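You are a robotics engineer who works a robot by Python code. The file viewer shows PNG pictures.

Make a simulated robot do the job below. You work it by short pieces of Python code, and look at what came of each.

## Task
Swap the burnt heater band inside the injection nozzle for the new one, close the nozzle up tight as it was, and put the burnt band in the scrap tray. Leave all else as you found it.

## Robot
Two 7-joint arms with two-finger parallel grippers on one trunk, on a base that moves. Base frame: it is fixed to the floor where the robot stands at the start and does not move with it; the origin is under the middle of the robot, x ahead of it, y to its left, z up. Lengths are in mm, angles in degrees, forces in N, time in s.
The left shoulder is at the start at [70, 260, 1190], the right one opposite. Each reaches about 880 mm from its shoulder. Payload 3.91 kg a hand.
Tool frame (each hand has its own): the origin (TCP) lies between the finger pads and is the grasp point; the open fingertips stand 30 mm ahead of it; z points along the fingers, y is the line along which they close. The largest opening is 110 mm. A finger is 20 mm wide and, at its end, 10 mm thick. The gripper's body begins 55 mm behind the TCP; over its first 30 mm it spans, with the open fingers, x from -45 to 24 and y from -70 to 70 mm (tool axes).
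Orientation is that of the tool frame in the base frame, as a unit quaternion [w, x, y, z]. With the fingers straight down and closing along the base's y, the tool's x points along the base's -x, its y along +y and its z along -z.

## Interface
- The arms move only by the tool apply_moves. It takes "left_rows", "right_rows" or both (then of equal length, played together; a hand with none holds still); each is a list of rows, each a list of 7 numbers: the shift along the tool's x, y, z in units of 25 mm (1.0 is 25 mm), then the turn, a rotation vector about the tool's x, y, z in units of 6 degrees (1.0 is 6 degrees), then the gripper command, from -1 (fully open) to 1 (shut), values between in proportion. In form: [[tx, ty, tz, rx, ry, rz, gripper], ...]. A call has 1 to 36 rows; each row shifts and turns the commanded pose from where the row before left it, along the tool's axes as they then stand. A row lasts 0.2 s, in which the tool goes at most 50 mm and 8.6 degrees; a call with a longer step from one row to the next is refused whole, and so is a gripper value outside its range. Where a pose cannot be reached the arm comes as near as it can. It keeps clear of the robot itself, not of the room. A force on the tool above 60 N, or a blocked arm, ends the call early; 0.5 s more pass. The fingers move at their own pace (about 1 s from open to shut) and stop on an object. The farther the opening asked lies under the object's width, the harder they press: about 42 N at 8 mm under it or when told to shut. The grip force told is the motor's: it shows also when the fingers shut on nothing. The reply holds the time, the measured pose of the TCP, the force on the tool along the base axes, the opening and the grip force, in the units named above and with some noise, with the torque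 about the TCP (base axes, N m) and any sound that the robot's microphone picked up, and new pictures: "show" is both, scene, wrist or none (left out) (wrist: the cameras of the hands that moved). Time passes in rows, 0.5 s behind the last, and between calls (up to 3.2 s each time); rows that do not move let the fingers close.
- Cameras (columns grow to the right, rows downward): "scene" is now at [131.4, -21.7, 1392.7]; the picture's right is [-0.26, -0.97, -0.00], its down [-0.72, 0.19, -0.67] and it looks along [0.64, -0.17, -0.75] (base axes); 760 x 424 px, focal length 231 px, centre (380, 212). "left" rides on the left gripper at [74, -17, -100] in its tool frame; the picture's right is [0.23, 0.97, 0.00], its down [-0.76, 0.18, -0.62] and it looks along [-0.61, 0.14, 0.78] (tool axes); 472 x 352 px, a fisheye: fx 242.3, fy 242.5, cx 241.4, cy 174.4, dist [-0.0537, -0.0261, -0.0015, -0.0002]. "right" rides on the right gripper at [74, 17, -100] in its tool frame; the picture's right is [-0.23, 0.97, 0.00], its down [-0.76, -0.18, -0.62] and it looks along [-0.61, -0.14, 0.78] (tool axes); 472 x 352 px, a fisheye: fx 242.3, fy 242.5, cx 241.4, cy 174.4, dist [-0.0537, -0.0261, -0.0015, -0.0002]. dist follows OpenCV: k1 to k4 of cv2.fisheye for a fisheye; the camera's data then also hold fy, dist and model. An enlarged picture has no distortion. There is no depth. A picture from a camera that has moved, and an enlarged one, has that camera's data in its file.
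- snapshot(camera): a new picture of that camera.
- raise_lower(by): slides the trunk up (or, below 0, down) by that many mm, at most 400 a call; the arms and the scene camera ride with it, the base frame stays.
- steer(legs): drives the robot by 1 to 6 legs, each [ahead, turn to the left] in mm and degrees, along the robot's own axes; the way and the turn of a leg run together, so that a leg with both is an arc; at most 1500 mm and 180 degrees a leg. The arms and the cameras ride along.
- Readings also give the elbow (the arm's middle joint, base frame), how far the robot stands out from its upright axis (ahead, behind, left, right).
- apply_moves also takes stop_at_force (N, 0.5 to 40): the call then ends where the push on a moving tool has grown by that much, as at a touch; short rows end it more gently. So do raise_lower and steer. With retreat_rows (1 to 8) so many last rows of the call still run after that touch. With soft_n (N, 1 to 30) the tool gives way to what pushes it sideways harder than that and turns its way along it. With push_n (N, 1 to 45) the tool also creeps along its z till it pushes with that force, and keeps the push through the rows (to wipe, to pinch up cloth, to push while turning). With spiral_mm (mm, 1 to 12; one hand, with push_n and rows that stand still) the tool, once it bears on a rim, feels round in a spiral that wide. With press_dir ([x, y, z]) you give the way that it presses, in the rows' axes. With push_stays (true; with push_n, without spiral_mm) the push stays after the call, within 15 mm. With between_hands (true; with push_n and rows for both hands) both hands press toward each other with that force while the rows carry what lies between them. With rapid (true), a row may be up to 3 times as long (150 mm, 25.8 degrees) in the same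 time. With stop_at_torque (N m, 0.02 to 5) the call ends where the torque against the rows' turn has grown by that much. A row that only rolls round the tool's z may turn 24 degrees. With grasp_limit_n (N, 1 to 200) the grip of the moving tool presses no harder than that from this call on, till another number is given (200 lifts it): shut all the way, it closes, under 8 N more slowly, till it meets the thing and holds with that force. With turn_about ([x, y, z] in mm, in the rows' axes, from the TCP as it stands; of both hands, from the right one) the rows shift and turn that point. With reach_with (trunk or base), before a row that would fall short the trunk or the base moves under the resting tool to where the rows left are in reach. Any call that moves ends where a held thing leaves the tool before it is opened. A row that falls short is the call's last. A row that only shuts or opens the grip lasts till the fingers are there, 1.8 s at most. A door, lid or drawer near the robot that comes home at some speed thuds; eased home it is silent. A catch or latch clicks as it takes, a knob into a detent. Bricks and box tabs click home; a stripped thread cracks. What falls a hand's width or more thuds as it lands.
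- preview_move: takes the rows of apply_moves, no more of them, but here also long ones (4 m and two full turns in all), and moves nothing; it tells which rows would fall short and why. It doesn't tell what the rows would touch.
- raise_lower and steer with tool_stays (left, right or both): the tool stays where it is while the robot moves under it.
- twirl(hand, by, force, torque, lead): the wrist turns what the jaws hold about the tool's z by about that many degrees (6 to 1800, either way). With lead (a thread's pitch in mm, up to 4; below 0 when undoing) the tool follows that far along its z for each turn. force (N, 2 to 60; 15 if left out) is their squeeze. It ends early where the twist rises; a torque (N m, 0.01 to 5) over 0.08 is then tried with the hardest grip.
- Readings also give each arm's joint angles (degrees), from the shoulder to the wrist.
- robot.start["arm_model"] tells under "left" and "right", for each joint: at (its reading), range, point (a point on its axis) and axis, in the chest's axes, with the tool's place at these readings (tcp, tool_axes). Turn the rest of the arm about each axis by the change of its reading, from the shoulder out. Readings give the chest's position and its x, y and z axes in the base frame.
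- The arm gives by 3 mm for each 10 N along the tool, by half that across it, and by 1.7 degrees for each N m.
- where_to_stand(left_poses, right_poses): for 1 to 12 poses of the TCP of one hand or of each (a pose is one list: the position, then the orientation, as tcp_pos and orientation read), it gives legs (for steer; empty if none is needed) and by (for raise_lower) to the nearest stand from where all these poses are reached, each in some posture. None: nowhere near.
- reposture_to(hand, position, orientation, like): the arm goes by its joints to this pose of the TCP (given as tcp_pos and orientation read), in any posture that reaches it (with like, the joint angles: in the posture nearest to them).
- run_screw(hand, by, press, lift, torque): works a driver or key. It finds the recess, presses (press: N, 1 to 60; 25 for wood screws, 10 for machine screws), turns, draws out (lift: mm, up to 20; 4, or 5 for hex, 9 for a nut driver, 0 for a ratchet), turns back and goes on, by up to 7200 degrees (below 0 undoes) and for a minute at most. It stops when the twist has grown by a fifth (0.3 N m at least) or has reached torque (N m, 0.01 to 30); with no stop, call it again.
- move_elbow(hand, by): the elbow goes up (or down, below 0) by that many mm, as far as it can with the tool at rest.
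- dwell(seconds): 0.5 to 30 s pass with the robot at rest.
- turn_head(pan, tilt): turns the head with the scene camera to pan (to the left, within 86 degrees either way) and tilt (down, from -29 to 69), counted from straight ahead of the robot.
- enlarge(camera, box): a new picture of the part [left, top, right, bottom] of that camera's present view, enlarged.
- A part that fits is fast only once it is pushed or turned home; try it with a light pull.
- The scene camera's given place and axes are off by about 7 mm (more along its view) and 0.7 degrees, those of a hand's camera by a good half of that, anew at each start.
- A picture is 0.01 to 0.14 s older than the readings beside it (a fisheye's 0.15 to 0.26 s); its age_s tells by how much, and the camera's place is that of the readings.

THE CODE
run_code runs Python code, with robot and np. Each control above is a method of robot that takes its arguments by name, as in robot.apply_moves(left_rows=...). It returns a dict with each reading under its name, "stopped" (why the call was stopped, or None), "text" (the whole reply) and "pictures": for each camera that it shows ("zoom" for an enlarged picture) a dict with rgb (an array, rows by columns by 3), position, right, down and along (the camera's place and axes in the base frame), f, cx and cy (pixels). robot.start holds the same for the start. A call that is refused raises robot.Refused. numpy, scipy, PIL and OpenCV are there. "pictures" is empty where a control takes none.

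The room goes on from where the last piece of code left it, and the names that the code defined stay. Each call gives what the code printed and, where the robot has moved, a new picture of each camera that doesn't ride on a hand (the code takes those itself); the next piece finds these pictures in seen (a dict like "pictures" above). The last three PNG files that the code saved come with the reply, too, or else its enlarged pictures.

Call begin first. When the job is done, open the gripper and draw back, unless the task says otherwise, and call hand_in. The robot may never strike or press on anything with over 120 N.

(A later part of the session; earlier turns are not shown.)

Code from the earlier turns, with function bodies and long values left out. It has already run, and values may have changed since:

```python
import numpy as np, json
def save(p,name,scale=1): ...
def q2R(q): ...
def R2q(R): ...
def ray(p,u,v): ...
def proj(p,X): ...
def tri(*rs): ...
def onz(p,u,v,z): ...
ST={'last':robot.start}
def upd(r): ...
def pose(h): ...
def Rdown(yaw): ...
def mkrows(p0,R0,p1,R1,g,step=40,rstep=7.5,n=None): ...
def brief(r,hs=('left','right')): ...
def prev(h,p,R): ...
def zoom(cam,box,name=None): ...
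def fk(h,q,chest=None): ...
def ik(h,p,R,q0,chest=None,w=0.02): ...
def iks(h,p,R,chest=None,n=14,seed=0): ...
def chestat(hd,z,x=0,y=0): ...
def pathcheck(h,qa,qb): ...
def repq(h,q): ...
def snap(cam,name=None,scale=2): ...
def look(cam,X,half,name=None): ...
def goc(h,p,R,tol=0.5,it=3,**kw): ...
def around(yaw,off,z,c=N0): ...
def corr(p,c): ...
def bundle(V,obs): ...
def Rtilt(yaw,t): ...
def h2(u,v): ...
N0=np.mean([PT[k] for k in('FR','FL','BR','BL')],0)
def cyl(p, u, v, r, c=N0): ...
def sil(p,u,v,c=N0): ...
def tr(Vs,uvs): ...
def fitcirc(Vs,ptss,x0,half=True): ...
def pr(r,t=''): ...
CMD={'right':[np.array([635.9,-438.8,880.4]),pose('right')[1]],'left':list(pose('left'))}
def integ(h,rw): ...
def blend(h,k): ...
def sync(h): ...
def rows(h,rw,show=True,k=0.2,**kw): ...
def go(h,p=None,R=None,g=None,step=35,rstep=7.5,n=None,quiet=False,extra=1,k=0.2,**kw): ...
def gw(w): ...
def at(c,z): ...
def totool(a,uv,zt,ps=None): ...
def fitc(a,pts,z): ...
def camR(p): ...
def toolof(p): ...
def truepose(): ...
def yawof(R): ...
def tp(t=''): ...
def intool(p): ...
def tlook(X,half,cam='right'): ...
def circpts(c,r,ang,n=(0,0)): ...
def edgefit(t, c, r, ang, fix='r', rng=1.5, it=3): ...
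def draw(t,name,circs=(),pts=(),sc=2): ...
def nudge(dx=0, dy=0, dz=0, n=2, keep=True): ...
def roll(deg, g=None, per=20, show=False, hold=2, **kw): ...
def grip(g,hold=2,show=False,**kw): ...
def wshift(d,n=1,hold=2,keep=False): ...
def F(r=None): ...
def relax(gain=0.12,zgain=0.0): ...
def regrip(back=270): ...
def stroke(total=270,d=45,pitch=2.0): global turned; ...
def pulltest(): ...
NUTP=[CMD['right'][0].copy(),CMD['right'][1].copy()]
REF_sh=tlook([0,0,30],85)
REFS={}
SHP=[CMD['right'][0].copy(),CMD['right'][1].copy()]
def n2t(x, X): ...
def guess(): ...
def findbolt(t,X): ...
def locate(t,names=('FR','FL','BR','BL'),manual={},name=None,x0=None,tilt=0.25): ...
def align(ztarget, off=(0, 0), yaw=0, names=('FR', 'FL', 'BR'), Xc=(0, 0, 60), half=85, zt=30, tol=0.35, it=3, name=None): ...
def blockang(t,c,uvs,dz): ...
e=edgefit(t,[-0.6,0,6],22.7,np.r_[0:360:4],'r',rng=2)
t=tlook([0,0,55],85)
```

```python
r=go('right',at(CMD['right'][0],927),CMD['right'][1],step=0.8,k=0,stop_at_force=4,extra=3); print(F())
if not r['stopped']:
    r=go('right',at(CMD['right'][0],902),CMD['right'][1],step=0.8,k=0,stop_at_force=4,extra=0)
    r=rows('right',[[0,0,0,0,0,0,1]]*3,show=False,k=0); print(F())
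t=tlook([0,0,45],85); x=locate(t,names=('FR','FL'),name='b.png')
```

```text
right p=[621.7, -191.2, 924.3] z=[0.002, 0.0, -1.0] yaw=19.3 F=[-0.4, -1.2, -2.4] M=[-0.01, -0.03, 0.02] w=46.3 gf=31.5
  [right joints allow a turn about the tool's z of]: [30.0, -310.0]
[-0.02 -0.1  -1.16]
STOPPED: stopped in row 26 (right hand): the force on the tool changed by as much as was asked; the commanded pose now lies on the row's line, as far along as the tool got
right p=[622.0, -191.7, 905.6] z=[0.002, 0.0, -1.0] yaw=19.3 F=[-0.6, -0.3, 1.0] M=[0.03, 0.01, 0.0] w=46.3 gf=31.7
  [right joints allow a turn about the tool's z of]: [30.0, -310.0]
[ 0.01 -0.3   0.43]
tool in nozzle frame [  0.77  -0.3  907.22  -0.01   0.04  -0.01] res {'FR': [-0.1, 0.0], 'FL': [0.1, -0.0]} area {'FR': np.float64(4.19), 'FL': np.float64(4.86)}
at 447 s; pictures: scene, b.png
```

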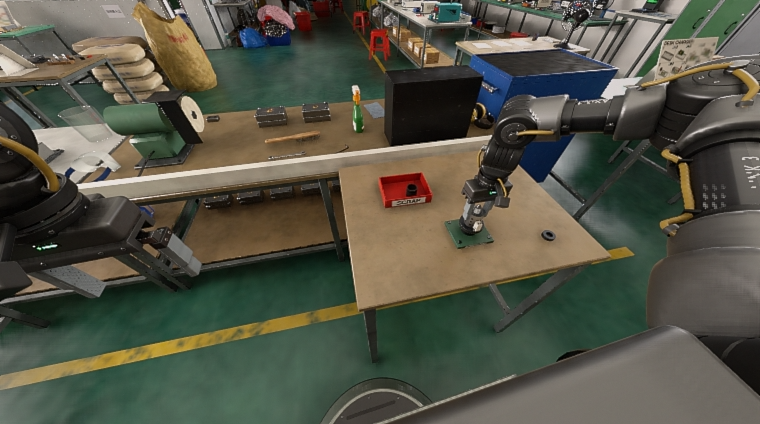

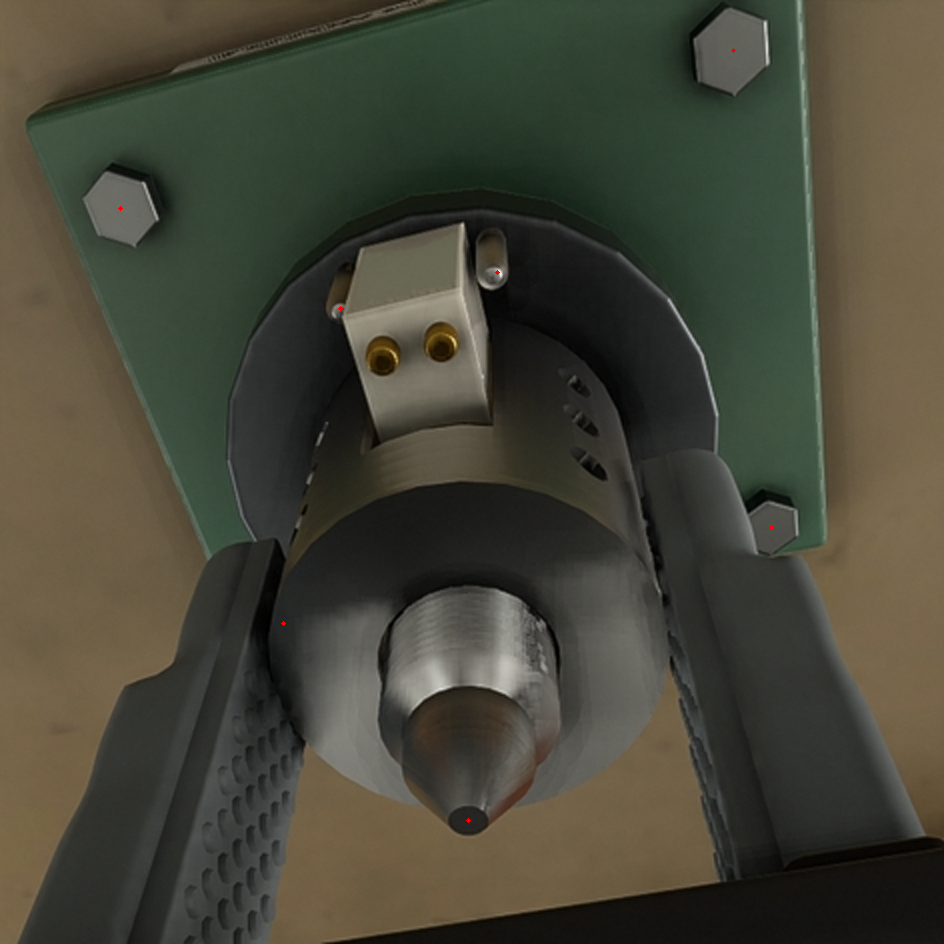

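```python
grip(gw(62),hold=2)
go('right',at(CMD['right'][0],960),CMD['right'][1],step=6,k=0.2,quiet=True,extra=2)
t=tlook([0,0,65],80); x=locate(t,names=('FR','FL','BR'),name='a.png')
e=edgefit(t,[0,0,59],22.7,np.r_[0:360:4],'r',rng=2.5); print('shroud top',e[:3],'z',x[2]-e[0][2],'axis',n2t(x,[0,0,900]))
go('right',at(N0,985),Rdown(30),quiet=True,k=0.3,g=gw(56))
go('right',at(NUTP[0],975),Rdown(110),quiet=True,k=0.3)
go('right',at(NUTP[0],880),Rdown(110),quiet=True,k=0.3,step=20)
r=go('right',at(NUTP[0],860),Rdown(110),k=0.3,step=10,extra=2)
t=tlook([0,0,50],70); e=edgefit(t,[0,0,49],9.95,np.r_[0:360:6],'r',rng=3); print(e[:3]); draw(t,'b.png',[e[:2],(e[0],17.6)])
```

```text
tool in nozzle frame [ -3.85   1.47 967.27  -0.91  -1.35  -1.73] res {'FR': [6.6, 2.4], 'FL': [-0.5, -4.1], 'BR': [-7.3, 2.5]} area {'FR': np.float64(4.62), 'FL': np.float64(5.27), 'BR': np.float64(8.26)}
shroud top (array([-0.3 , -0.93, 60.82]), 22.7, 0.04157042145921608) z 906.4506538261055 axis [[-2.3  -0.28 67.35]]
right p=[635.7, -441.6, 860.3] z=[-0.002, 0.004, -1.0] yaw=110.0 F=[0.1, -1.0, -0.1] M=[-0.02, -0.01, -0.02] w=56.2 gf=0.1
  [right joints allow a turn about the tool's z of]: [170.0, -180.0]
(array([ 0.16, -0.74, 47.48]), 9.95, 0.018245424609633076)
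at 458 s; pictures: scene, a.png, b.png
```

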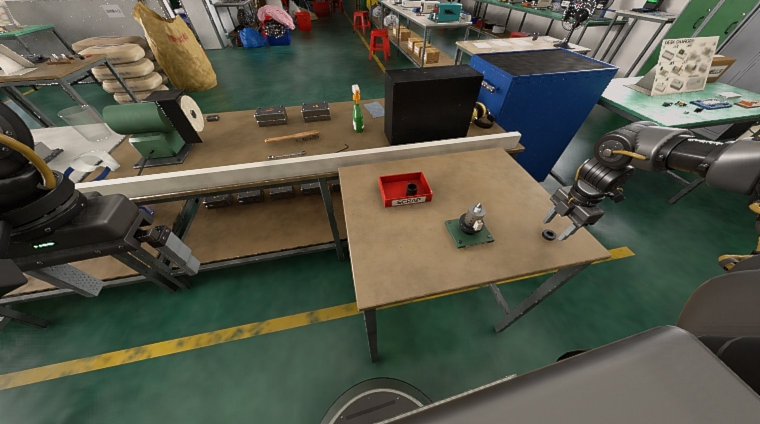

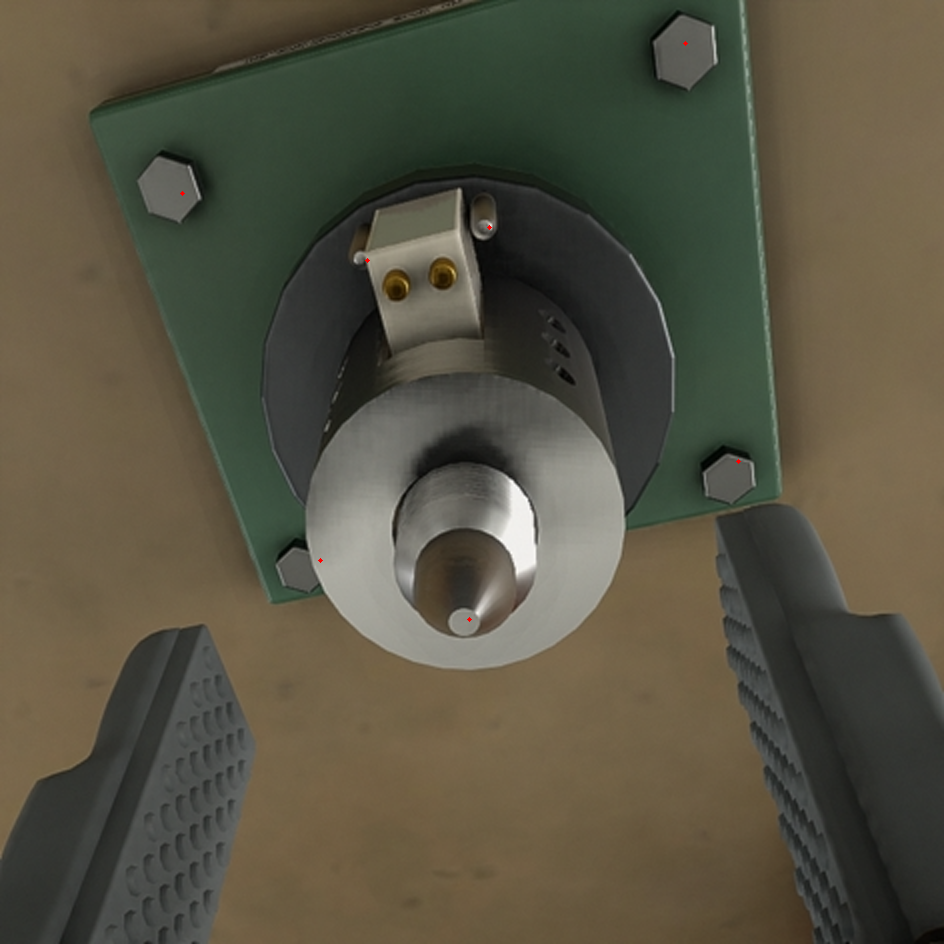

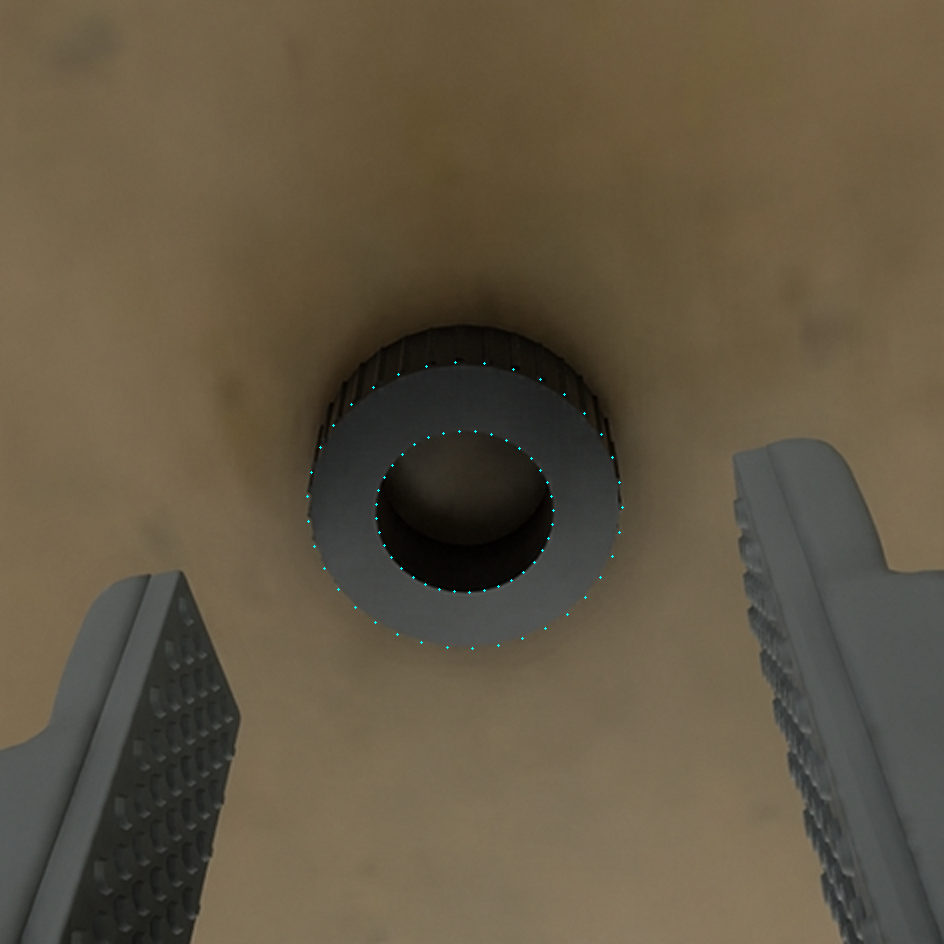

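```python
nudge(e[0][0],e[0][1])
r=go('right',CMD['right'][0]-[0,0,e[0][2]-23],CMD['right'][1],step=2,k=0,stop_at_force=3,extra=2)
t=tlook([0,0,25],70); e=edgefit(t,[0,0,22.5],9.95,np.r_[0:360:6],'r',rng=2); print(e[:3])
if np.hypot(e[0][0],e[0][1])>0.5 or abs(e[0][2]-22.3)>0.9:
    nudge(e[0][0]*0.8,e[0][1]*0.8,np.clip(e[0][2]-22.5,-1.5,1.5))
    t=tlook([0,0,25],70); e=edgefit(t,[0,0,22.5],9.95,np.r_[0:360:6],'r',rng=2); print(e[:3])
r=grip(1,hold=5,show=True,grasp_limit_n=200); print(F())
r=go('right',CMD['right'][0]+[0,0,20],step=4,k=0,extra=3,quiet=True); print(F())
t=tlook([0,0,25],70); en=edgefit(t,[0,0,22.5],9.95,np.r_[0:360:6],'r',rng=2); print('held',en[:3]); draw(t,'b.png',[en[:2],(en[0],17.6),(en[0]+[0,0,11],9.95)])
go('right',at(NUTP[0],985),Rdown(150),quiet=True,k=0.2,step=25)
go('right',at(N0,985),Rdown(199.4),quiet=True,k=0.2,step=25)
r=go('right',at(N0,975),Rdown(289.4),k=0.3,extra=2); print(r['right_joint angles'])
t=tlook([0,0,55],85); x=locate(t,names=('FL','BL'),name='a.png')
```

```text
right p=[636.8, -441.2, 835.3] z=[-0.002, 0.004, -1.0] yaw=110.0 F=[0.1, 0.0, 0.6] M=[-0.02, 0.01, 0.03] w=56.2 gf=0.1
  [right joints allow a turn about the tool's z of]: [170.0, -180.0]
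(array([-0.57,  1.72, 23.11]), 9.95, 0.02543794043049452)
(array([ 0.56,  0.37, 22.61]), 9.95, 0.029736033443402476)
right p=[635.4, -438.9, 834.6] z=[-0.002, 0.004, -1.0] yaw=110.0 F=[-0.4, -0.4, -0.2] M=[-0.01, 0.03, -0.02] w=34.8 gf=42.4
  [right joints allow a turn about the tool's z of]: [170.0, -180.0]
[-0.21 -0.18  0.14]
[-0.32  0.01 -0.41]
held (array([-0.17,  0.13, 22.34]), 9.95, 0.035630775629071465)
right p=[621.0, -190.5, 975.3] z=[-0.003, -0.0, -1.0] yaw=-70.6 F=[-0.5, 0.4, -0.2] M=[0.03, 0.01, 0.02] w=34.8 gf=42.5
  [right joints allow a turn about the tool's z of]: [300.0, -40.0]
[121.8, 49.0, -131.4, 103.7, -69.5, 15.9, -127.1]
tool in nozzle frame [ -0.09   1.79 975.32  -0.02   0.02 -89.21] res {'FL': [-0.0, -0.0]} area {'FL': np.float64(4.84)}
at 473 s; pictures: scene, b.png, a.png
```

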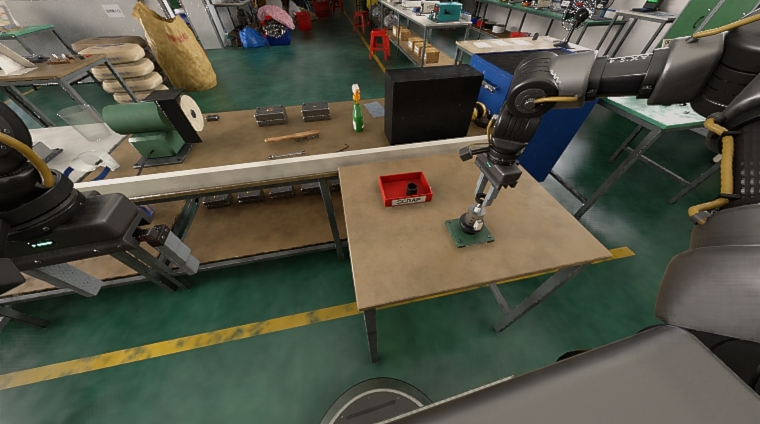

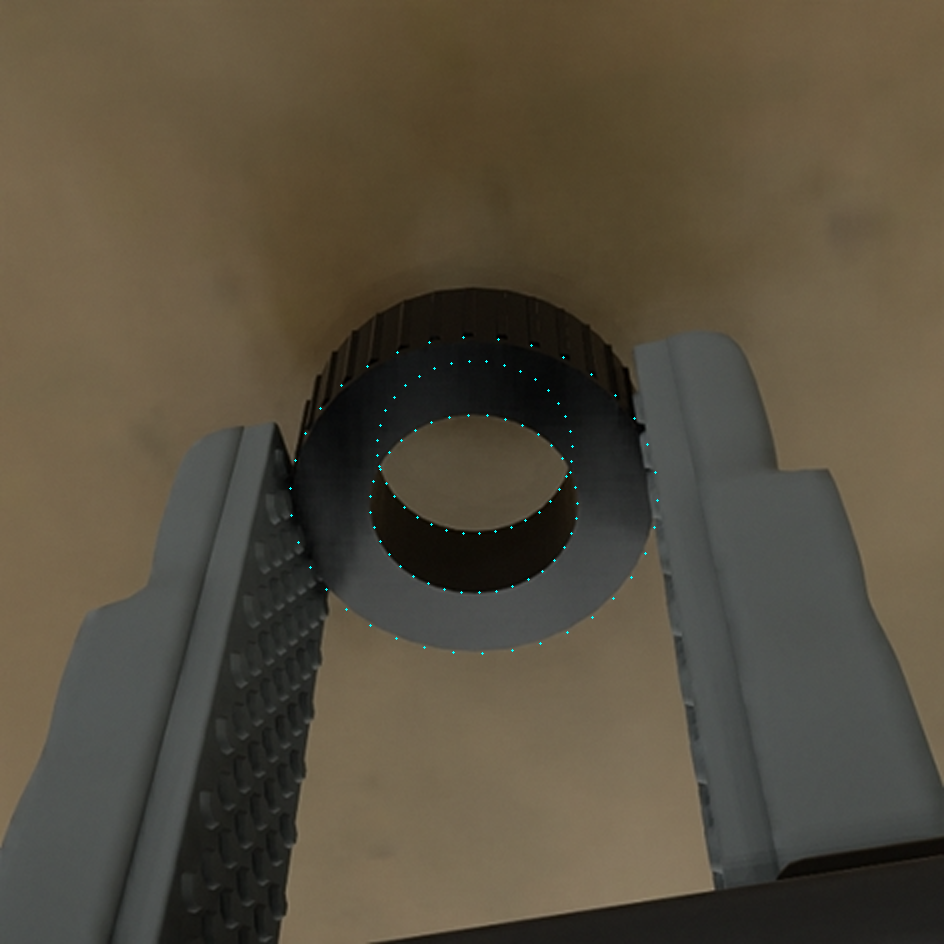

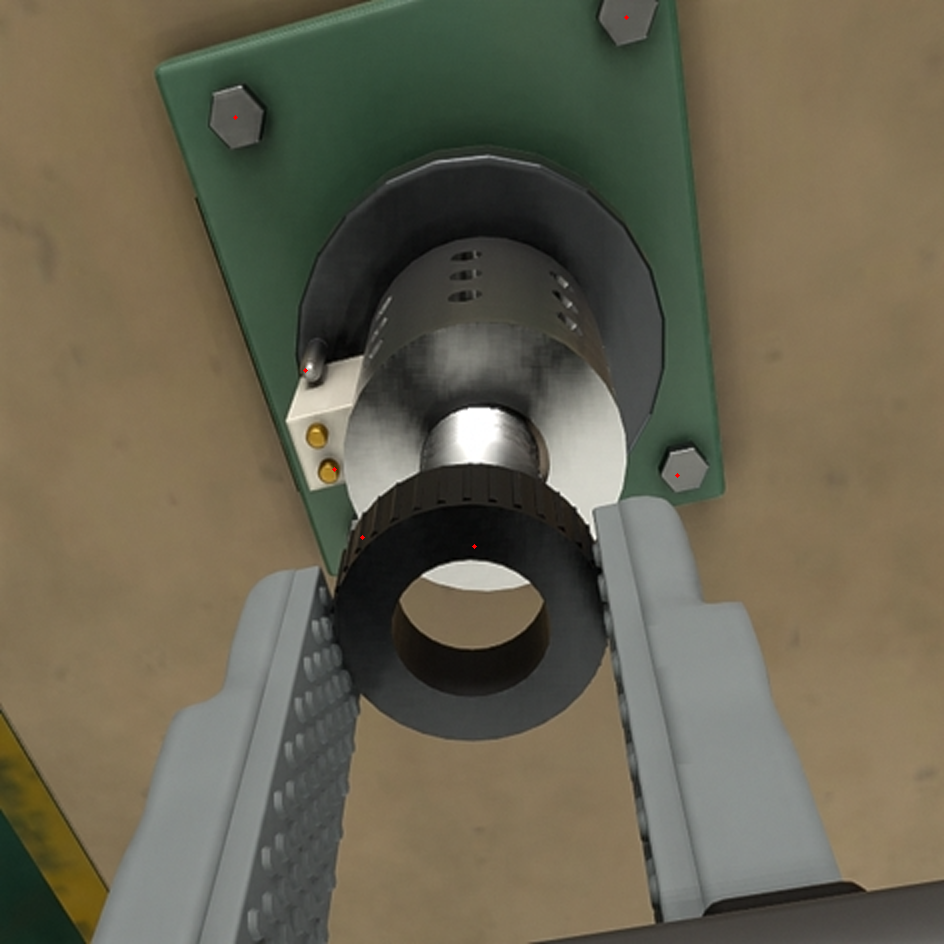

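```python
kw=dict(off=(-0.15,0.1),yaw=-90,names=('FL','BL','BR'),Xc=(0,0,85),half=85,zt=33)
x,t=align(970,it=2,**kw)
r=go('right',at(CMD['right'][0],952),CMD['right'][1],step=2,k=0,stop_at_force=3,extra=2)
kw['names']=('FL','BL')
x,t=align(951,it=3,name='a.png',**kw)
r=go('right',at(CMD['right'][0],934),CMD['right'][1],step=0.6,k=0,stop_at_force=3,extra=0)
r=rows('right',[[0,0,0,0,0,0,1]]*3,show=False,k=0); print(F(),r['right_moment'])
t=tlook([0,0,85],85); x=locate(t,names=('FL','BL'))
t=tlook([0,0,25],70); draw(t,'b.png',[en[:2]])
```

```text
tool in nozzle frame [ -1.09   1.21 974.23  -0.03  -0.03 -90.09] res {'FL': [0.3, 0.1], 'BL': [-0.1, -0.2], 'BR': [-0.2, 0.1]} area {'FL': np.float64(4.69), 'BL': np.float64(5.38), 'BR': np.float64(3.21)}
tool in nozzle frame [  0.18   0.15 970.38  -0.    -0.05 -90.13] res {'FL': [0.2, 0.0], 'BL': [-0.2, -0.2], 'BR': [-0.1, 0.1]} area {'FL': np.float64(4.74), 'BL': np.float64(5.41), 'BR': np.float64(3.22)}
  left over [ 0.03 -0.28  0.38] 0.13
right p=[621.1, -191.8, 952.0] z=[-0.001, -0.002, -1.0] yaw=-70.9 F=[-0.4, -0.1, -1.2] M=[-0.03, 0.04, 0.02] w=34.8 gf=41.9
  [right joints allow a turn about the tool's z of]: [300.0, -40.0]
tool in nozzle frame [ -0.15   0.09 952.15  -0.01   0.02 -90.03] res {'FL': [-0.0, 0.0], 'BL': [0.0, -0.0]} area {'FL': np.float64(4.66), 'BL': np.float64(5.34)}
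  left over [0.05 0.06 1.15] 0.03
STOPPED: stopped in row 20 (right hand): the force on the tool changed by as much as was asked; the commanded pose now lies on the row's line, as far along as the tool got
right p=[622.0, -191.0, 940.6] z=[-0.003, -0.0, -1.0] yaw=-70.9 F=[-0.4, 0.8, -1.8] M=[0.02, -0.04, 0.01] w=34.8 gf=41.8
  [right joints allow a turn about the tool's z of]: [300.0, -40.0]
[-0.39  1.57 -1.99] [0.04, -0.03, 0.01]
tool in nozzle frame [  0.09   0.67 940.82  -0.03   0.02 -89.99] res {'FL': [-0.0, -0.0], 'BL': [0.0, 0.0]} area {'FL': np.float64(4.62), 'BL': np.float64(5.25)}
at 482 s; pictures: scene, a.png, b.png
```

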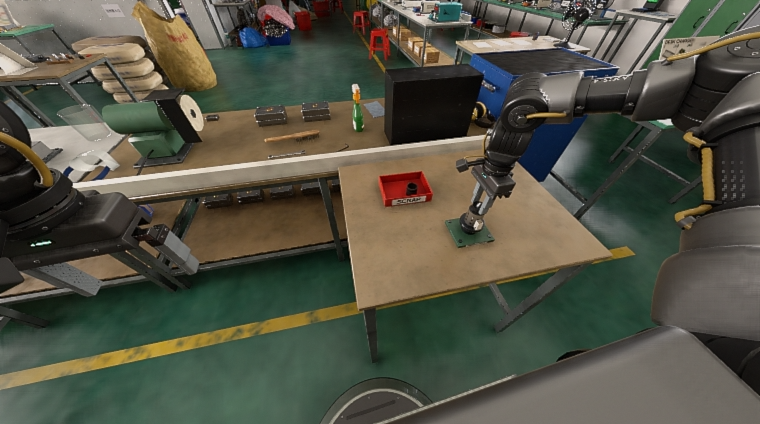

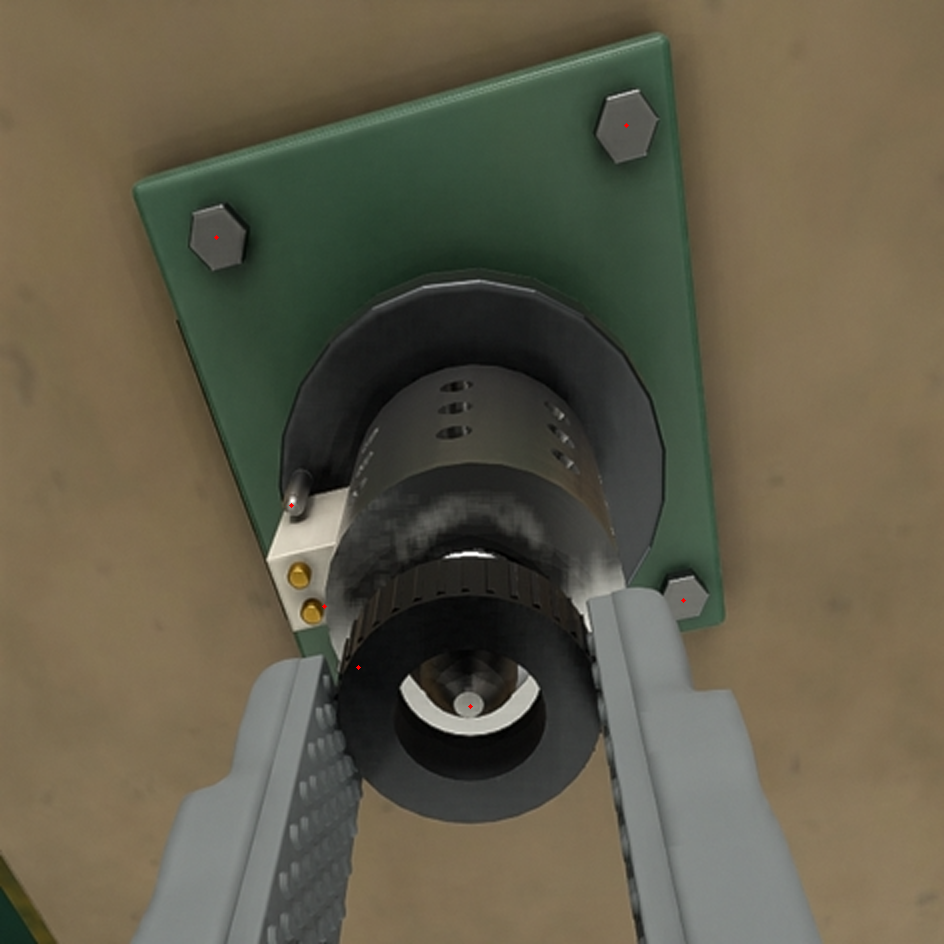

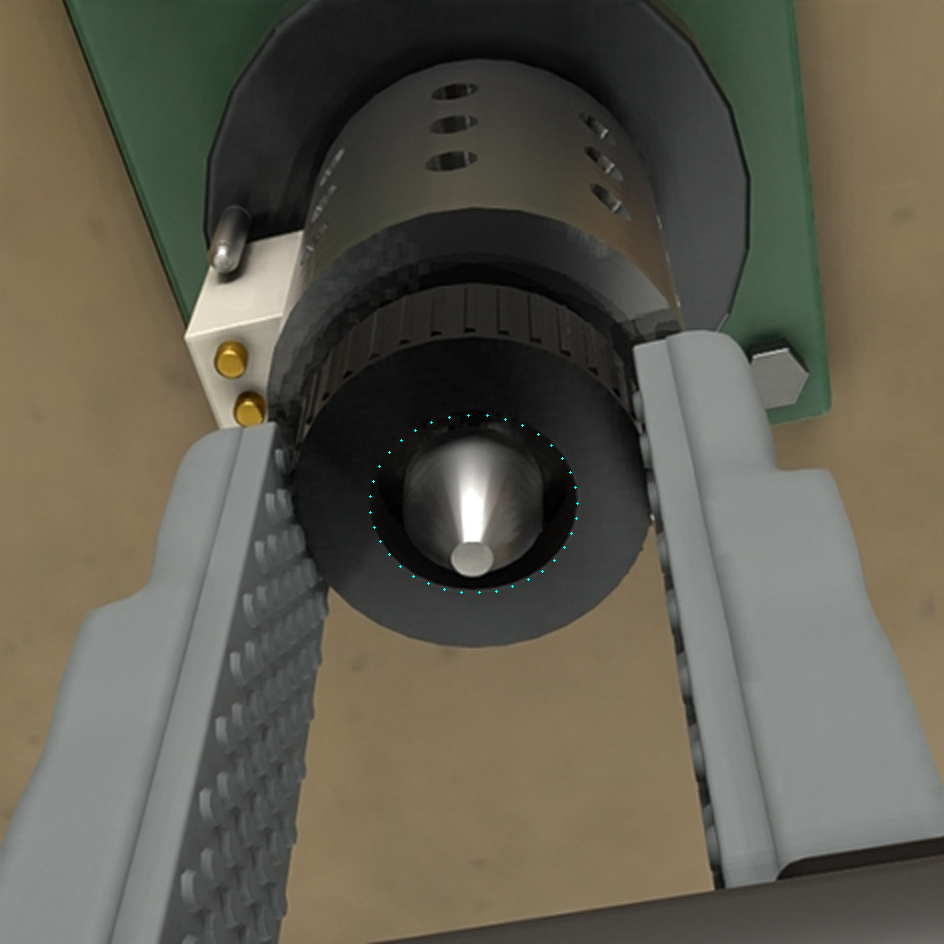

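```python
f=F(); wshift([0.1*f[0],0.1*f[1],-1.0],hold=3); print(F())
on=0
def stroke_on(total=270,d=45,pitch=1.5,press=1.5,tq=0.12):
    global on
    for i in range(int(total/d)):
        n=max(1,int(np.ceil(d/7.5)))
        r=rows('right',[[0,0,pitch*d/360/n/25,0,0,d/n/6,1]]*n+[[0,0,0,0,0,0,1]]*3,show=False,k=0,stop_at_torque=0.2); on+=d; f=F()
        print(on,'cmd z %.1f'%CMD['right'][0][2],f,r['right_moment'],r['right_gripper_width'],[(k,r[k]) for k in r if 'sound' in k.lower() or 'heard' in k.lower()])
        if r['stopped'] or abs(r['right_moment'][2])>tq: print(r['text']); return False
        dz=np.clip((f[2]-press)*0.2,-0.5,0.5)
        wshift([0.1*f[0],0.1*f[1],dz],hold=3)
    return True
ok=stroke_on()
t=tlook([0,0,25],70); draw(t,'b.png',[en[:2]])
t=tlook([0,0,85],85); x=locate(t,names=('FL','FR'))
```

```text
[-1.1   2.13 -0.29]
45 cmd z 939.4 [0.13 0.22 0.68] [0.0, 0.02, -0.01] 34.8 []
90 cmd z 939.1 [2.37 0.34 0.88] [-0.04, 0.0, 0.05] 34.8 []
135 cmd z 938.7 [-0.25 -0.23  0.43] [0.0, 0.02, 0.06] 34.8 []
180 cmd z 938.3 [-0.46 -0.17 -0.06] [0.02, -0.01, 0.02] 34.8 []
225 cmd z 937.8 [-0.71 -0.52  0.24] [-0.01, 0.0, 0.0] 34.8 []
270 cmd z 937.4 [-0.49  0.41  0.38] [-0.01, -0.02, 0.03] 34.8 []
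tool in nozzle frame [ -0.83  -0.14 940.2   -0.     0.04   0.07] res {'FL': [0.1, -0.0], 'FR': [-0.1, 0.0]} area {'FL': np.float64(4.99), 'FR': np.float64(4.26)}
at 500 s; pictures: scene, b.png
```

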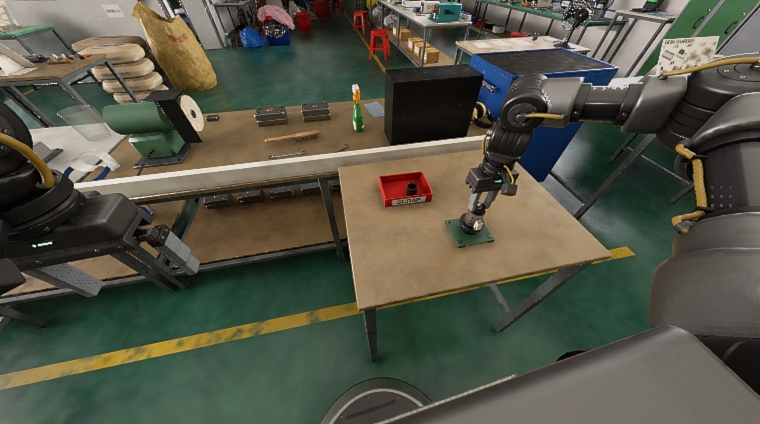

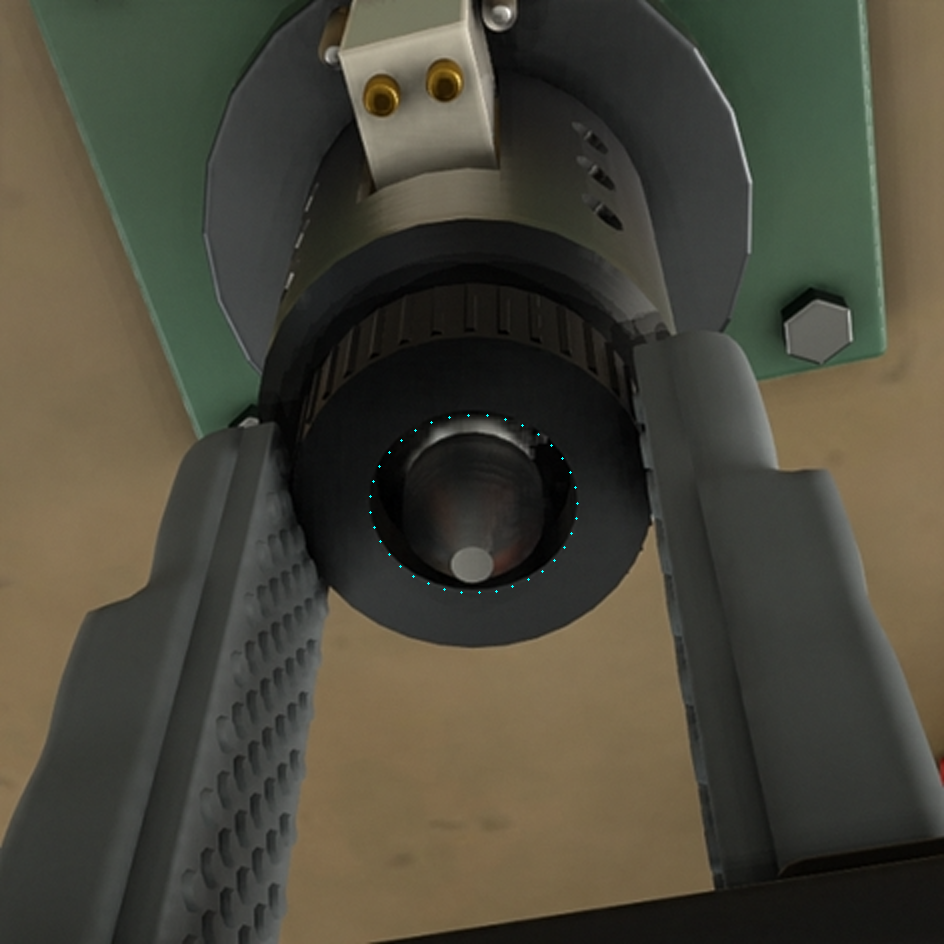

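```python
z0=CMD['right'][0][2]
came=pulltest(); wshift([0,0,z0+1.0-CMD['right'][0][2]],hold=2); print('came off' if came else 'holds',F())
def regrip_on(back=270):
    grip(gw(48),hold=1); roll(back,hold=1); grip(1,hold=3); relax()
if not came:
    for s in range(3):
        regrip_on(); ok=stroke_on(press=0.3)
        if not ok: break
t=tlook([0,0,25],70); draw(t,'b.png',[en[:2]])
t=tlook([0,0,85],85); x=locate(t,names=('FL','FR'))
```

```text
pull 2.4000000000000004 [-1.65  0.88 -5.19] [ 622.02 -190.84  939.59]
holds [ 1.15  0.17 -2.75]
315 cmd z 938.0 [-1.5   0.66 -0.07] [0.02, 0.01, 0.0] 34.8 []
360 cmd z 937.7 [ 1.46  1.02 -0.61] [-0.02, -0.05, 0.02] 34.8 []
405 cmd z 937.4 [1.85 1.16 0.  ] [0.02, -0.01, 0.02] 34.8 []
450 cmd z 937.1 [-2.05 -1.77 -0.19] [0.01, 0.03, 0.03] 34.8 []
495 cmd z 936.8 [0.75 0.79 0.08] [0.02, -0.01, 0.03] 34.8 []
540 cmd z 936.6 [ 1.5   0.72 -0.05] [-0.02, -0.04, 0.02] 34.8 []
585 cmd z 936.3 [-0.72  0.08  0.37] [0.0, -0.03, -0.02] 34.7 []
630 cmd z 936.2 [-0.7   0.32 -0.06] [0.0, -0.02, -0.01] 34.7 []
675 cmd z 935.9 [-1.03  0.4  -0.08] [0.02, -0.05, 0.01] 34.7 []
720 cmd z 935.6 [-2.79  0.65 -3.12] [-0.01, -0.01, 0.05] 34.7 []
765 cmd z 935.0 [ 0.59  1.16 -0.27] [0.02, -0.02, -0.03] 34.7 []
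810 cmd z 934.7 [1.4  0.77 0.  ] [0.01, -0.05, -0.01] 34.7 []
855 cmd z 934.4 [ 2.26 -0.25 -0.08] [-0.02, -0.02, 0.0] 34.7 []
900 cmd z 934.1 [-0.35 -1.97 -0.16] [-0.06, -0.04, -0.02] 34.7 []
945 cmd z 933.9 [-1.13  0.5  -0.24] [-0.14, 0.1, 0.0] 34.7 []
990 cmd z 933.6 [-1.03  0.26  0.36] [-0.02, 0.01, -0.08] 34.7 []
1035 cmd z 933.4 [-1.11  0.13 -0.08] [-0.02, 0.03, -0.04] 34.7 []
1080 cmd z 933.1 [-0.82  0.56 -0.09] [-0.12, -0.04, -0.02] 34.7 []
tool in nozzle frame [ -0.64  -0.13 938.42  -0.01   0.01   0.21] res {'FL': [0.0, -0.0], 'FR': [-0.0, 0.0]} area {'FL': np.float64(5.0), 'FR': np.float64(4.31)}
at 576 s; pictures: scene, b.png
```

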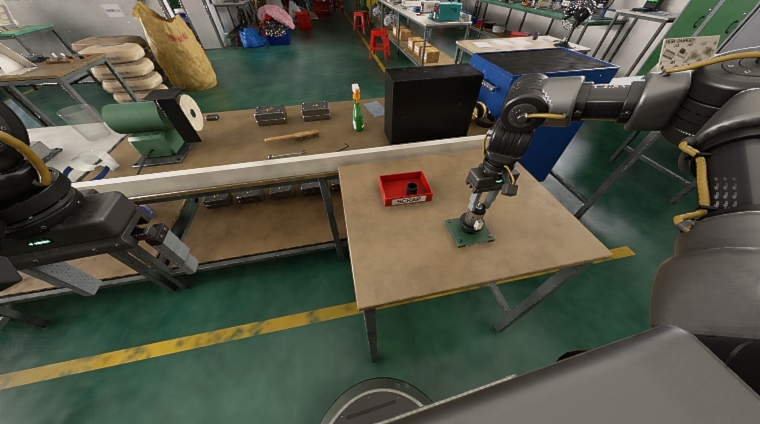

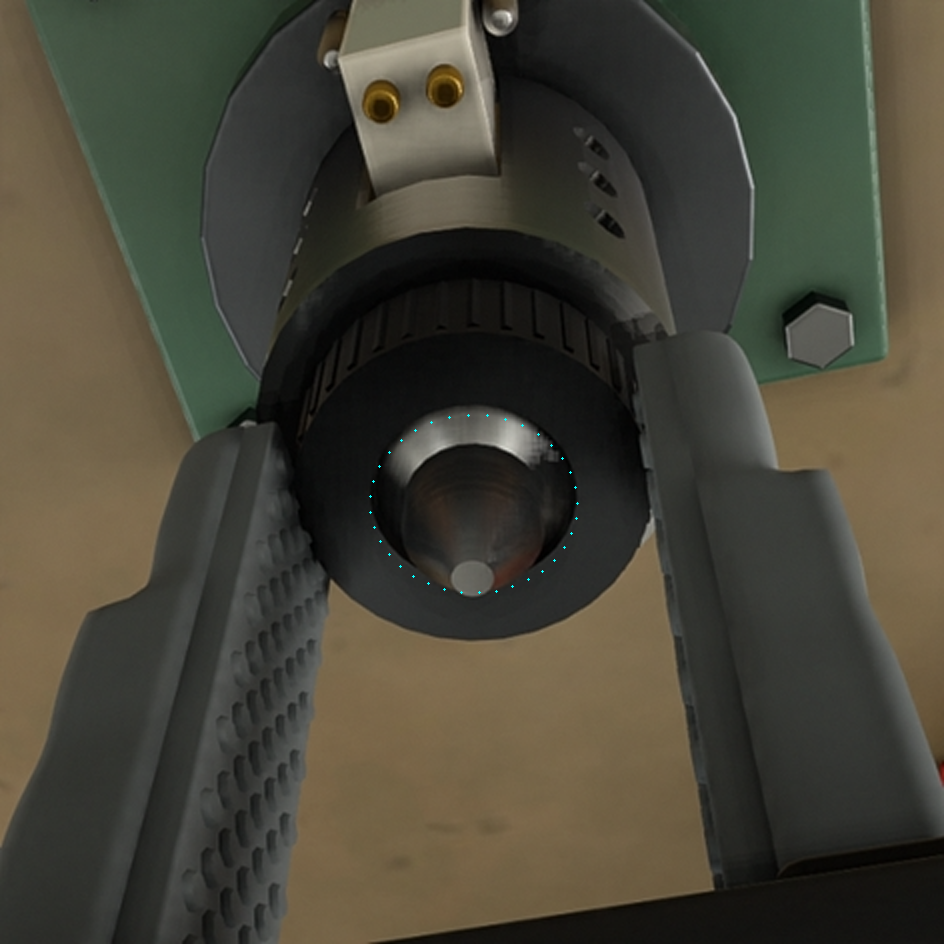

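```python
grip(gw(48),hold=1); roll(270,hold=2)
kw=dict(off=(0,0),yaw=-90,names=('FL','BL'),Xc=(0,0,85),half=85,zt=27)
x,t=align(934.6,it=3,tol=0.5,**kw)
grip(1,hold=3); print(F()); relax(); print(F())
ok=stroke_on(press=0.0)
t=tlook([0,0,25],70); draw(t,'b.png',[([0,0,21],17.6),([0,0,31.9],22.8)],[[0,0,5.5]])
t=tlook([0,0,85],85); x=locate(t,names=('FL','FR'))
```

```text
tool in nozzle frame [ -0.22   1.43 938.95  -0.01   0.02 -89.38] res {'FL': [-0.0, -0.0], 'BL': [0.0, -0.0]} area {'FL': np.float64(4.55), 'BL': np.float64(5.22)}
tool in nozzle frame [ -0.15   0.4  934.69  -0.01   0.03 -89.95] res {'FL': [-0.0, 0.0], 'BL': [0.0, -0.0]} area {'FL': np.float64(4.6), 'BL': np.float64(5.28)}
  left over [-0.41  0.15  0.09] -0.05
[-0.21  0.01  0.06]
[-0.2  -0.12  0.51]
1125 cmd z 934.5 [-3.99 -0.23 -0.06] [0.01, -0.01, 0.02] 34.9 []
1170 cmd z 934.3 [-1.46  1.07  0.06] [-0.19, -0.06, 0.0] 34.9 []
1215 cmd z 934.1 [-2.11  3.35 -0.12] [0.19, -0.04, 0.04] 34.9 []
1260 cmd z 933.9 [ 1.48  2.45 -0.08] [0.11, -0.04, -0.01] 34.9 []
1305 cmd z 933.7 [-1.87  3.67  0.06] [-0.04, -0.04, 0.06] 34.9 []
1350 cmd z 933.5 [2.36 0.87 0.02] [0.06, 0.0, 0.01] 34.9 []
tool in nozzle frame [  0.26  -0.23 933.26  -0.     0.05  -0.24] res {'FL': [0.1, -0.0], 'FR': [-0.1, 0.0]} area {'FL': np.float64(5.01), 'FR': np.float64(4.23)}
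at 601 s; pictures: scene, b.png
```

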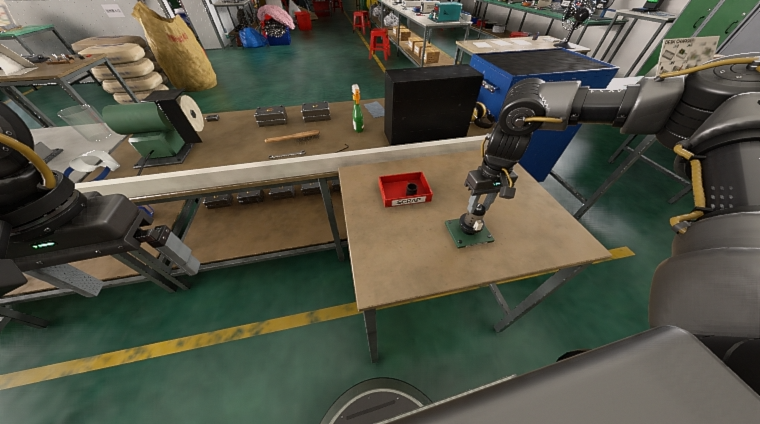

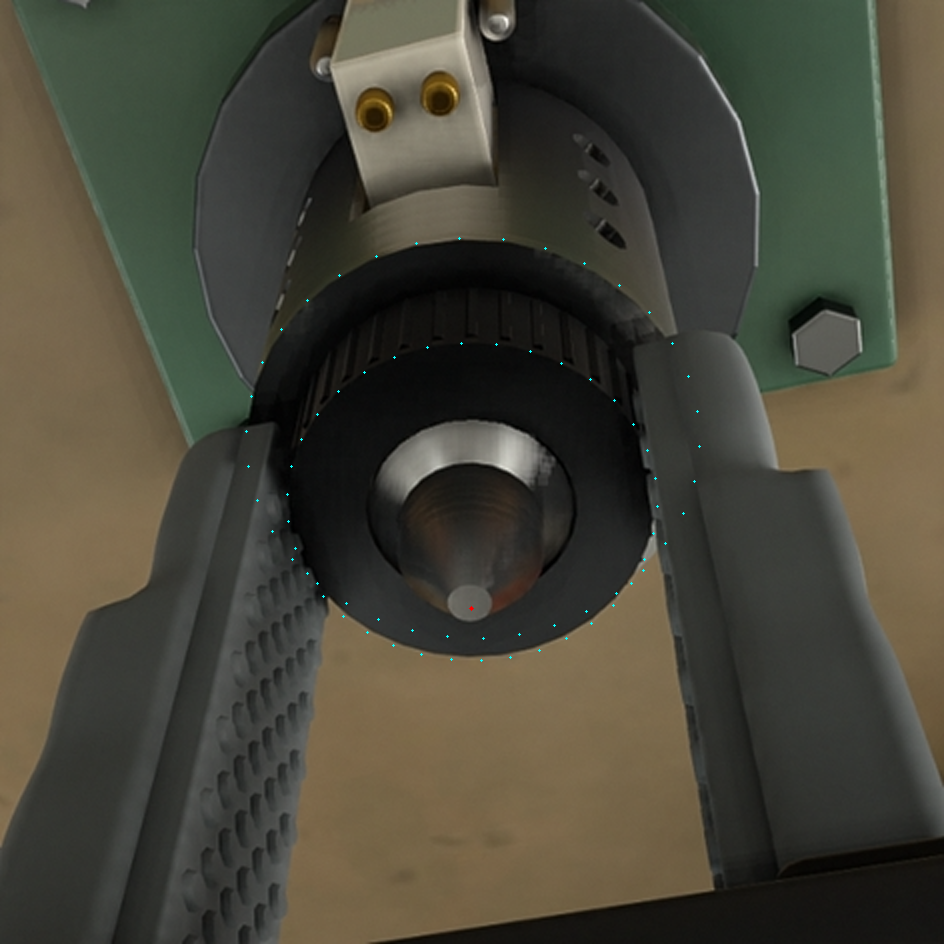

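```python
grip(gw(48),hold=1); roll(180,hold=2)
kw=dict(off=(0,0),yaw=180,names=('BL','BR'),Xc=(0,0,85),half=85,zt=27)
t=tlook([0,0,85],85); x=locate(t,names=('BL','BR')); ax=n2t(x,[0,0,906])[0]; print(ax)
if np.hypot(ax[0],ax[1])>0.5 and np.hypot(ax[0],ax[1])<3: nudge(ax[0]*0.8,ax[1]*0.8)
grip(1,hold=3); print(F()); relax(); print(F())
def meanM(n=3):
    M=[ST['last']['right_moment'][2]]
    for i in range(n-1): M.append(rows('right',[[0,0,0,0,0,0,1]],show=False,k=0)['right_moment'][2])
    return np.mean(M)
d=6
for i in range(30):
    r=rows('right',[[0,0,1.5*d/360/25,0,0,d/6,1]]+[[0,0,0,0,0,0,1]]*2,show=False,k=0); on+=d
    f=F(); m=meanM(2); print(on,'yaw %.1f'%yawof(pose('right')[1]),f,round(m,3),[(k,r[k]) for k in r if 'sound' in k.lower() or 'heard' in k.lower()])
    if r['stopped'] or abs(m)>0.2: break
    if abs(m)>0.06: d=2
    if np.hypot(f[0],f[1])>3: relax(0.08)
t=tlook([0,0,25],70); draw(t,'b.png',[([0,0,21],17.6),([0,0,31.9],22.8)],[[0,0,5.5]])
```

```text
tool in nozzle frame [  -0.13   -0.31  934.91    0.      0.03 -180.37] res {'BL': [-0.1, 0.1], 'BR': [0.1, -0.0]} area {'BL': np.float64(4.39), 'BR': np.float64(4.96)}
[ 0.11 -0.31 28.91]
[-0.15  0.53  0.07]
[-0.8   0.49  0.41]
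1356 yaw -166.9 [ 0.08 -1.77  0.86] 0.0 []
1362 yaw -172.7 [-0.88 -1.39 -0.06] 0.025 []
1368 yaw -178.7 [-0.15  0.15  0.38] 0.0 []
1374 yaw 175.2 [-0.63  0.03  0.58] 0.02 []
1380 yaw 169.0 [-0.53  0.05  0.66] -0.015 []
1386 yaw 163.1 [-0.33  0.43  0.43] -0.005 []
1392 yaw 156.9 [-1.48 -2.1   0.04] -0.055 []
1398 yaw 151.2 [-0.43 -0.24  0.13] 0.01 []
1404 yaw 145.3 [-0.46 -1.89  0.95] 0.02 []
1410 yaw 139.4 [-0.46 -0.9   1.05] 0.01 []
1416 yaw 133.2 [-0.86  0.05  0.17] 0.015 []
1422 yaw 127.0 [-0.8   0.44  0.27] 0.005 []
1428 yaw 121.2 [-0.42 -0.03  0.56] 0.02 []
1434 yaw 115.3 [-0.32  0.53  0.21] 0.11 []
1436 yaw 113.5 [-0.54  0.38  0.07] 0.115 []
1438 yaw 111.2 [-0.4  -0.01  0.3 ] 0.145 []
1440 yaw 109.4 [ 2.79 -0.02  1.4 ] 0.135 []
1442 yaw 107.6 [ 0.59 -0.22  0.68] 0.12 []
1444 yaw 105.4 [ 0.12 -0.45  0.45] 0.195 []
1446 yaw 103.6 [-0.82  0.56 -0.09] 0.195 []
1448 yaw 101.4 [-0.92  0.06  0.09] 0.22 []
at 629 s; pictures: scene, b.png
```

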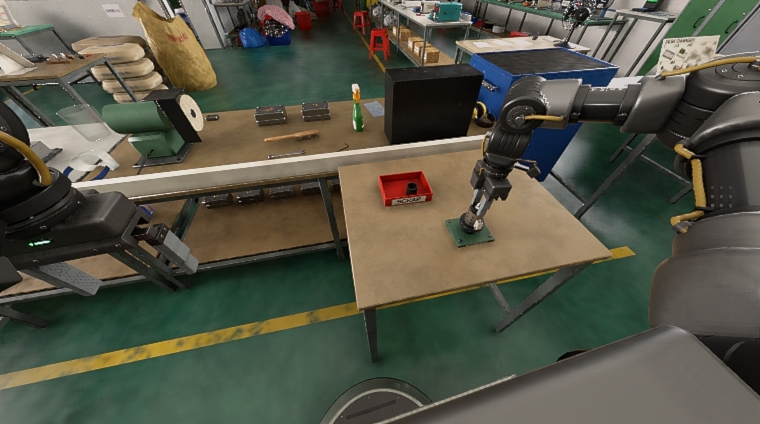

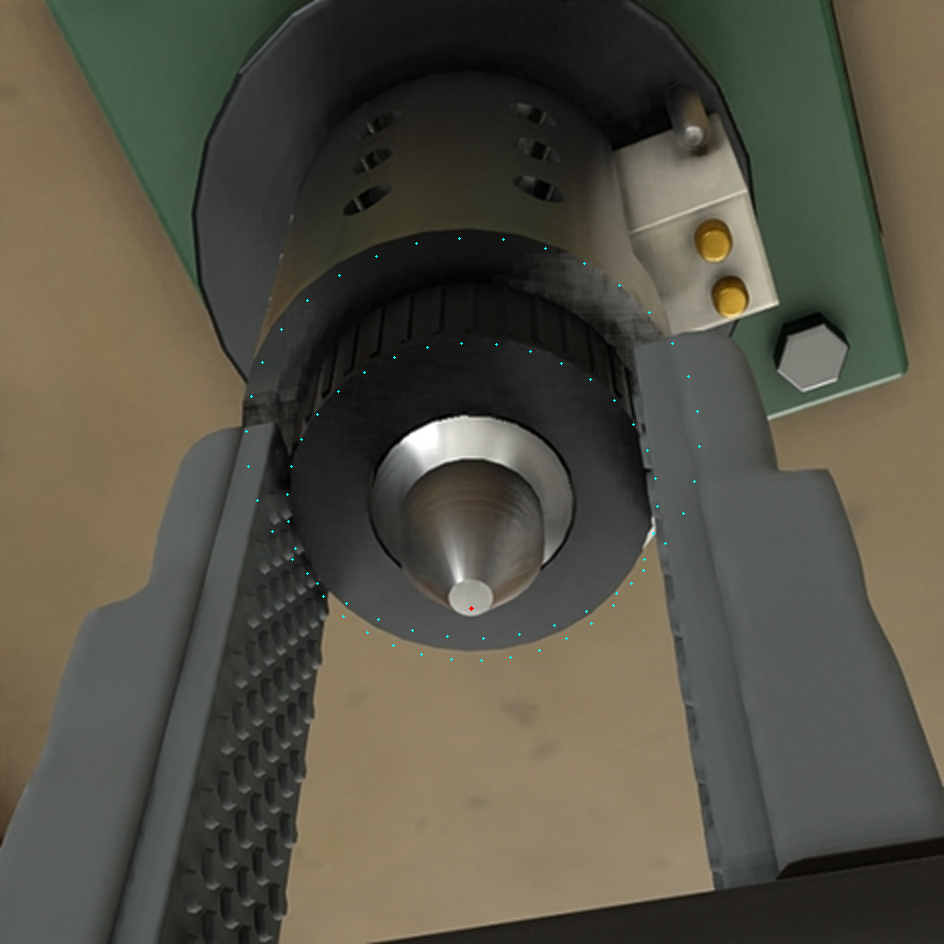

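```python
d=1.0
for i in range(10):
    r=rows('right',[[0,0,0,0,0,d/6,1]]+[[0,0,0,0,0,0,1]]*2,show=False,k=0); on+=d
    f=F(); m=meanM(3); print(on,'yaw %.1f'%yawof(pose('right')[1]),f,round(m,3),[(k,r[k]) for k in r if 'sound' in k.lower() or 'heard' in k.lower()])
    if r['stopped'] or abs(m)>0.29: break
print(r['text'])
t=tlook([0,0,25],70); draw(t,'b.png',[([0,0,21],17.6),([0,0,31.9],22.8)],[[0,0,5.5]])
```

```text
1449.0 yaw 100.6 [-1.4   0.   -0.67] 0.19 []
1450.0 yaw 99.7 [-1.32  0.24 -2.46] 0.197 []
1451.0 yaw 98.6 [-1.31 -0.03 -1.1 ] 0.21 []
1452.0 yaw 97.4 [-1.17  0.08 -0.3 ] 0.217 []
1453.0 yaw 96.6 [-1.66 -0.03  0.36] 0.25 []
1454.0 yaw 95.4 [-1.14 -0.08  0.12] 0.21 []
1455.0 yaw 94.5 [-1.39  0.1  -0.22] 0.227 []
1456.0 yaw 93.6 [ 1.31 -0.15  0.13] 0.27 []
1457.0 yaw 92.8 [-0.54  0.8   0.03] 0.263 []
1458.0 yaw 91.6 [-1.39  0.13  0.35] 0.277 []
clock: 641.2
left_tcp_pos: [238.0, 368.5, 1119.8]
left_orientation: [0.0, -0.194, 0.981, -0.001]
left_force: [1.0, -0.7, -0.1]
left_mean force: [0.02, -0.19, 0.37]
left_moment: [-0.01, 0.01, 0.02]
left_gripper_width: 110.1
left_gripper_force: 0.2
left_joint angles: [129.2, 42.2, -92.2, 138.3, -83.6, 37.2, -172.2]
left_elbow: [97.8, 569.8, 1376.1]
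right_tcp_pos: [621.3, -190.9, 933.4]
right_orientation: [-0.001, 0.718, -0.696, -0.001]
right_force: [-0.2, 0.2, -0.8]
right_mean force: [-1.39, 0.13, 0.35]
right_moment: [0.04, 0.07, 0.36]
right_gripper_width: 34.8
right_gripper_force: 42.3
right_joint angles: [108.8, 52.6, -117.6, 101.6, -75.4, 8.8, 67.9]
right_elbow: [497.4, -385.6, 1250.8]
right joints allow a turn about the tool's z of: [100.0, -240.0]
trunk travel left (down, up): [-696.0, 244.0]
robot x, y, heading: [-0.1, 0.2, 22.2]
stands out: [564.0, 284.0, 557.0, 624.0]
chest position: [0.1, -0.4, 1184.8]
chest axes: [[0.9256, 0.3785, -0.0002], [-0.3785, 0.9256, 0.0002], [0.0003, -0.0001, 1.0]]
head pan, tilt: [-14.9, 48.3]
at 642 s; pictures: scene, b.png
```

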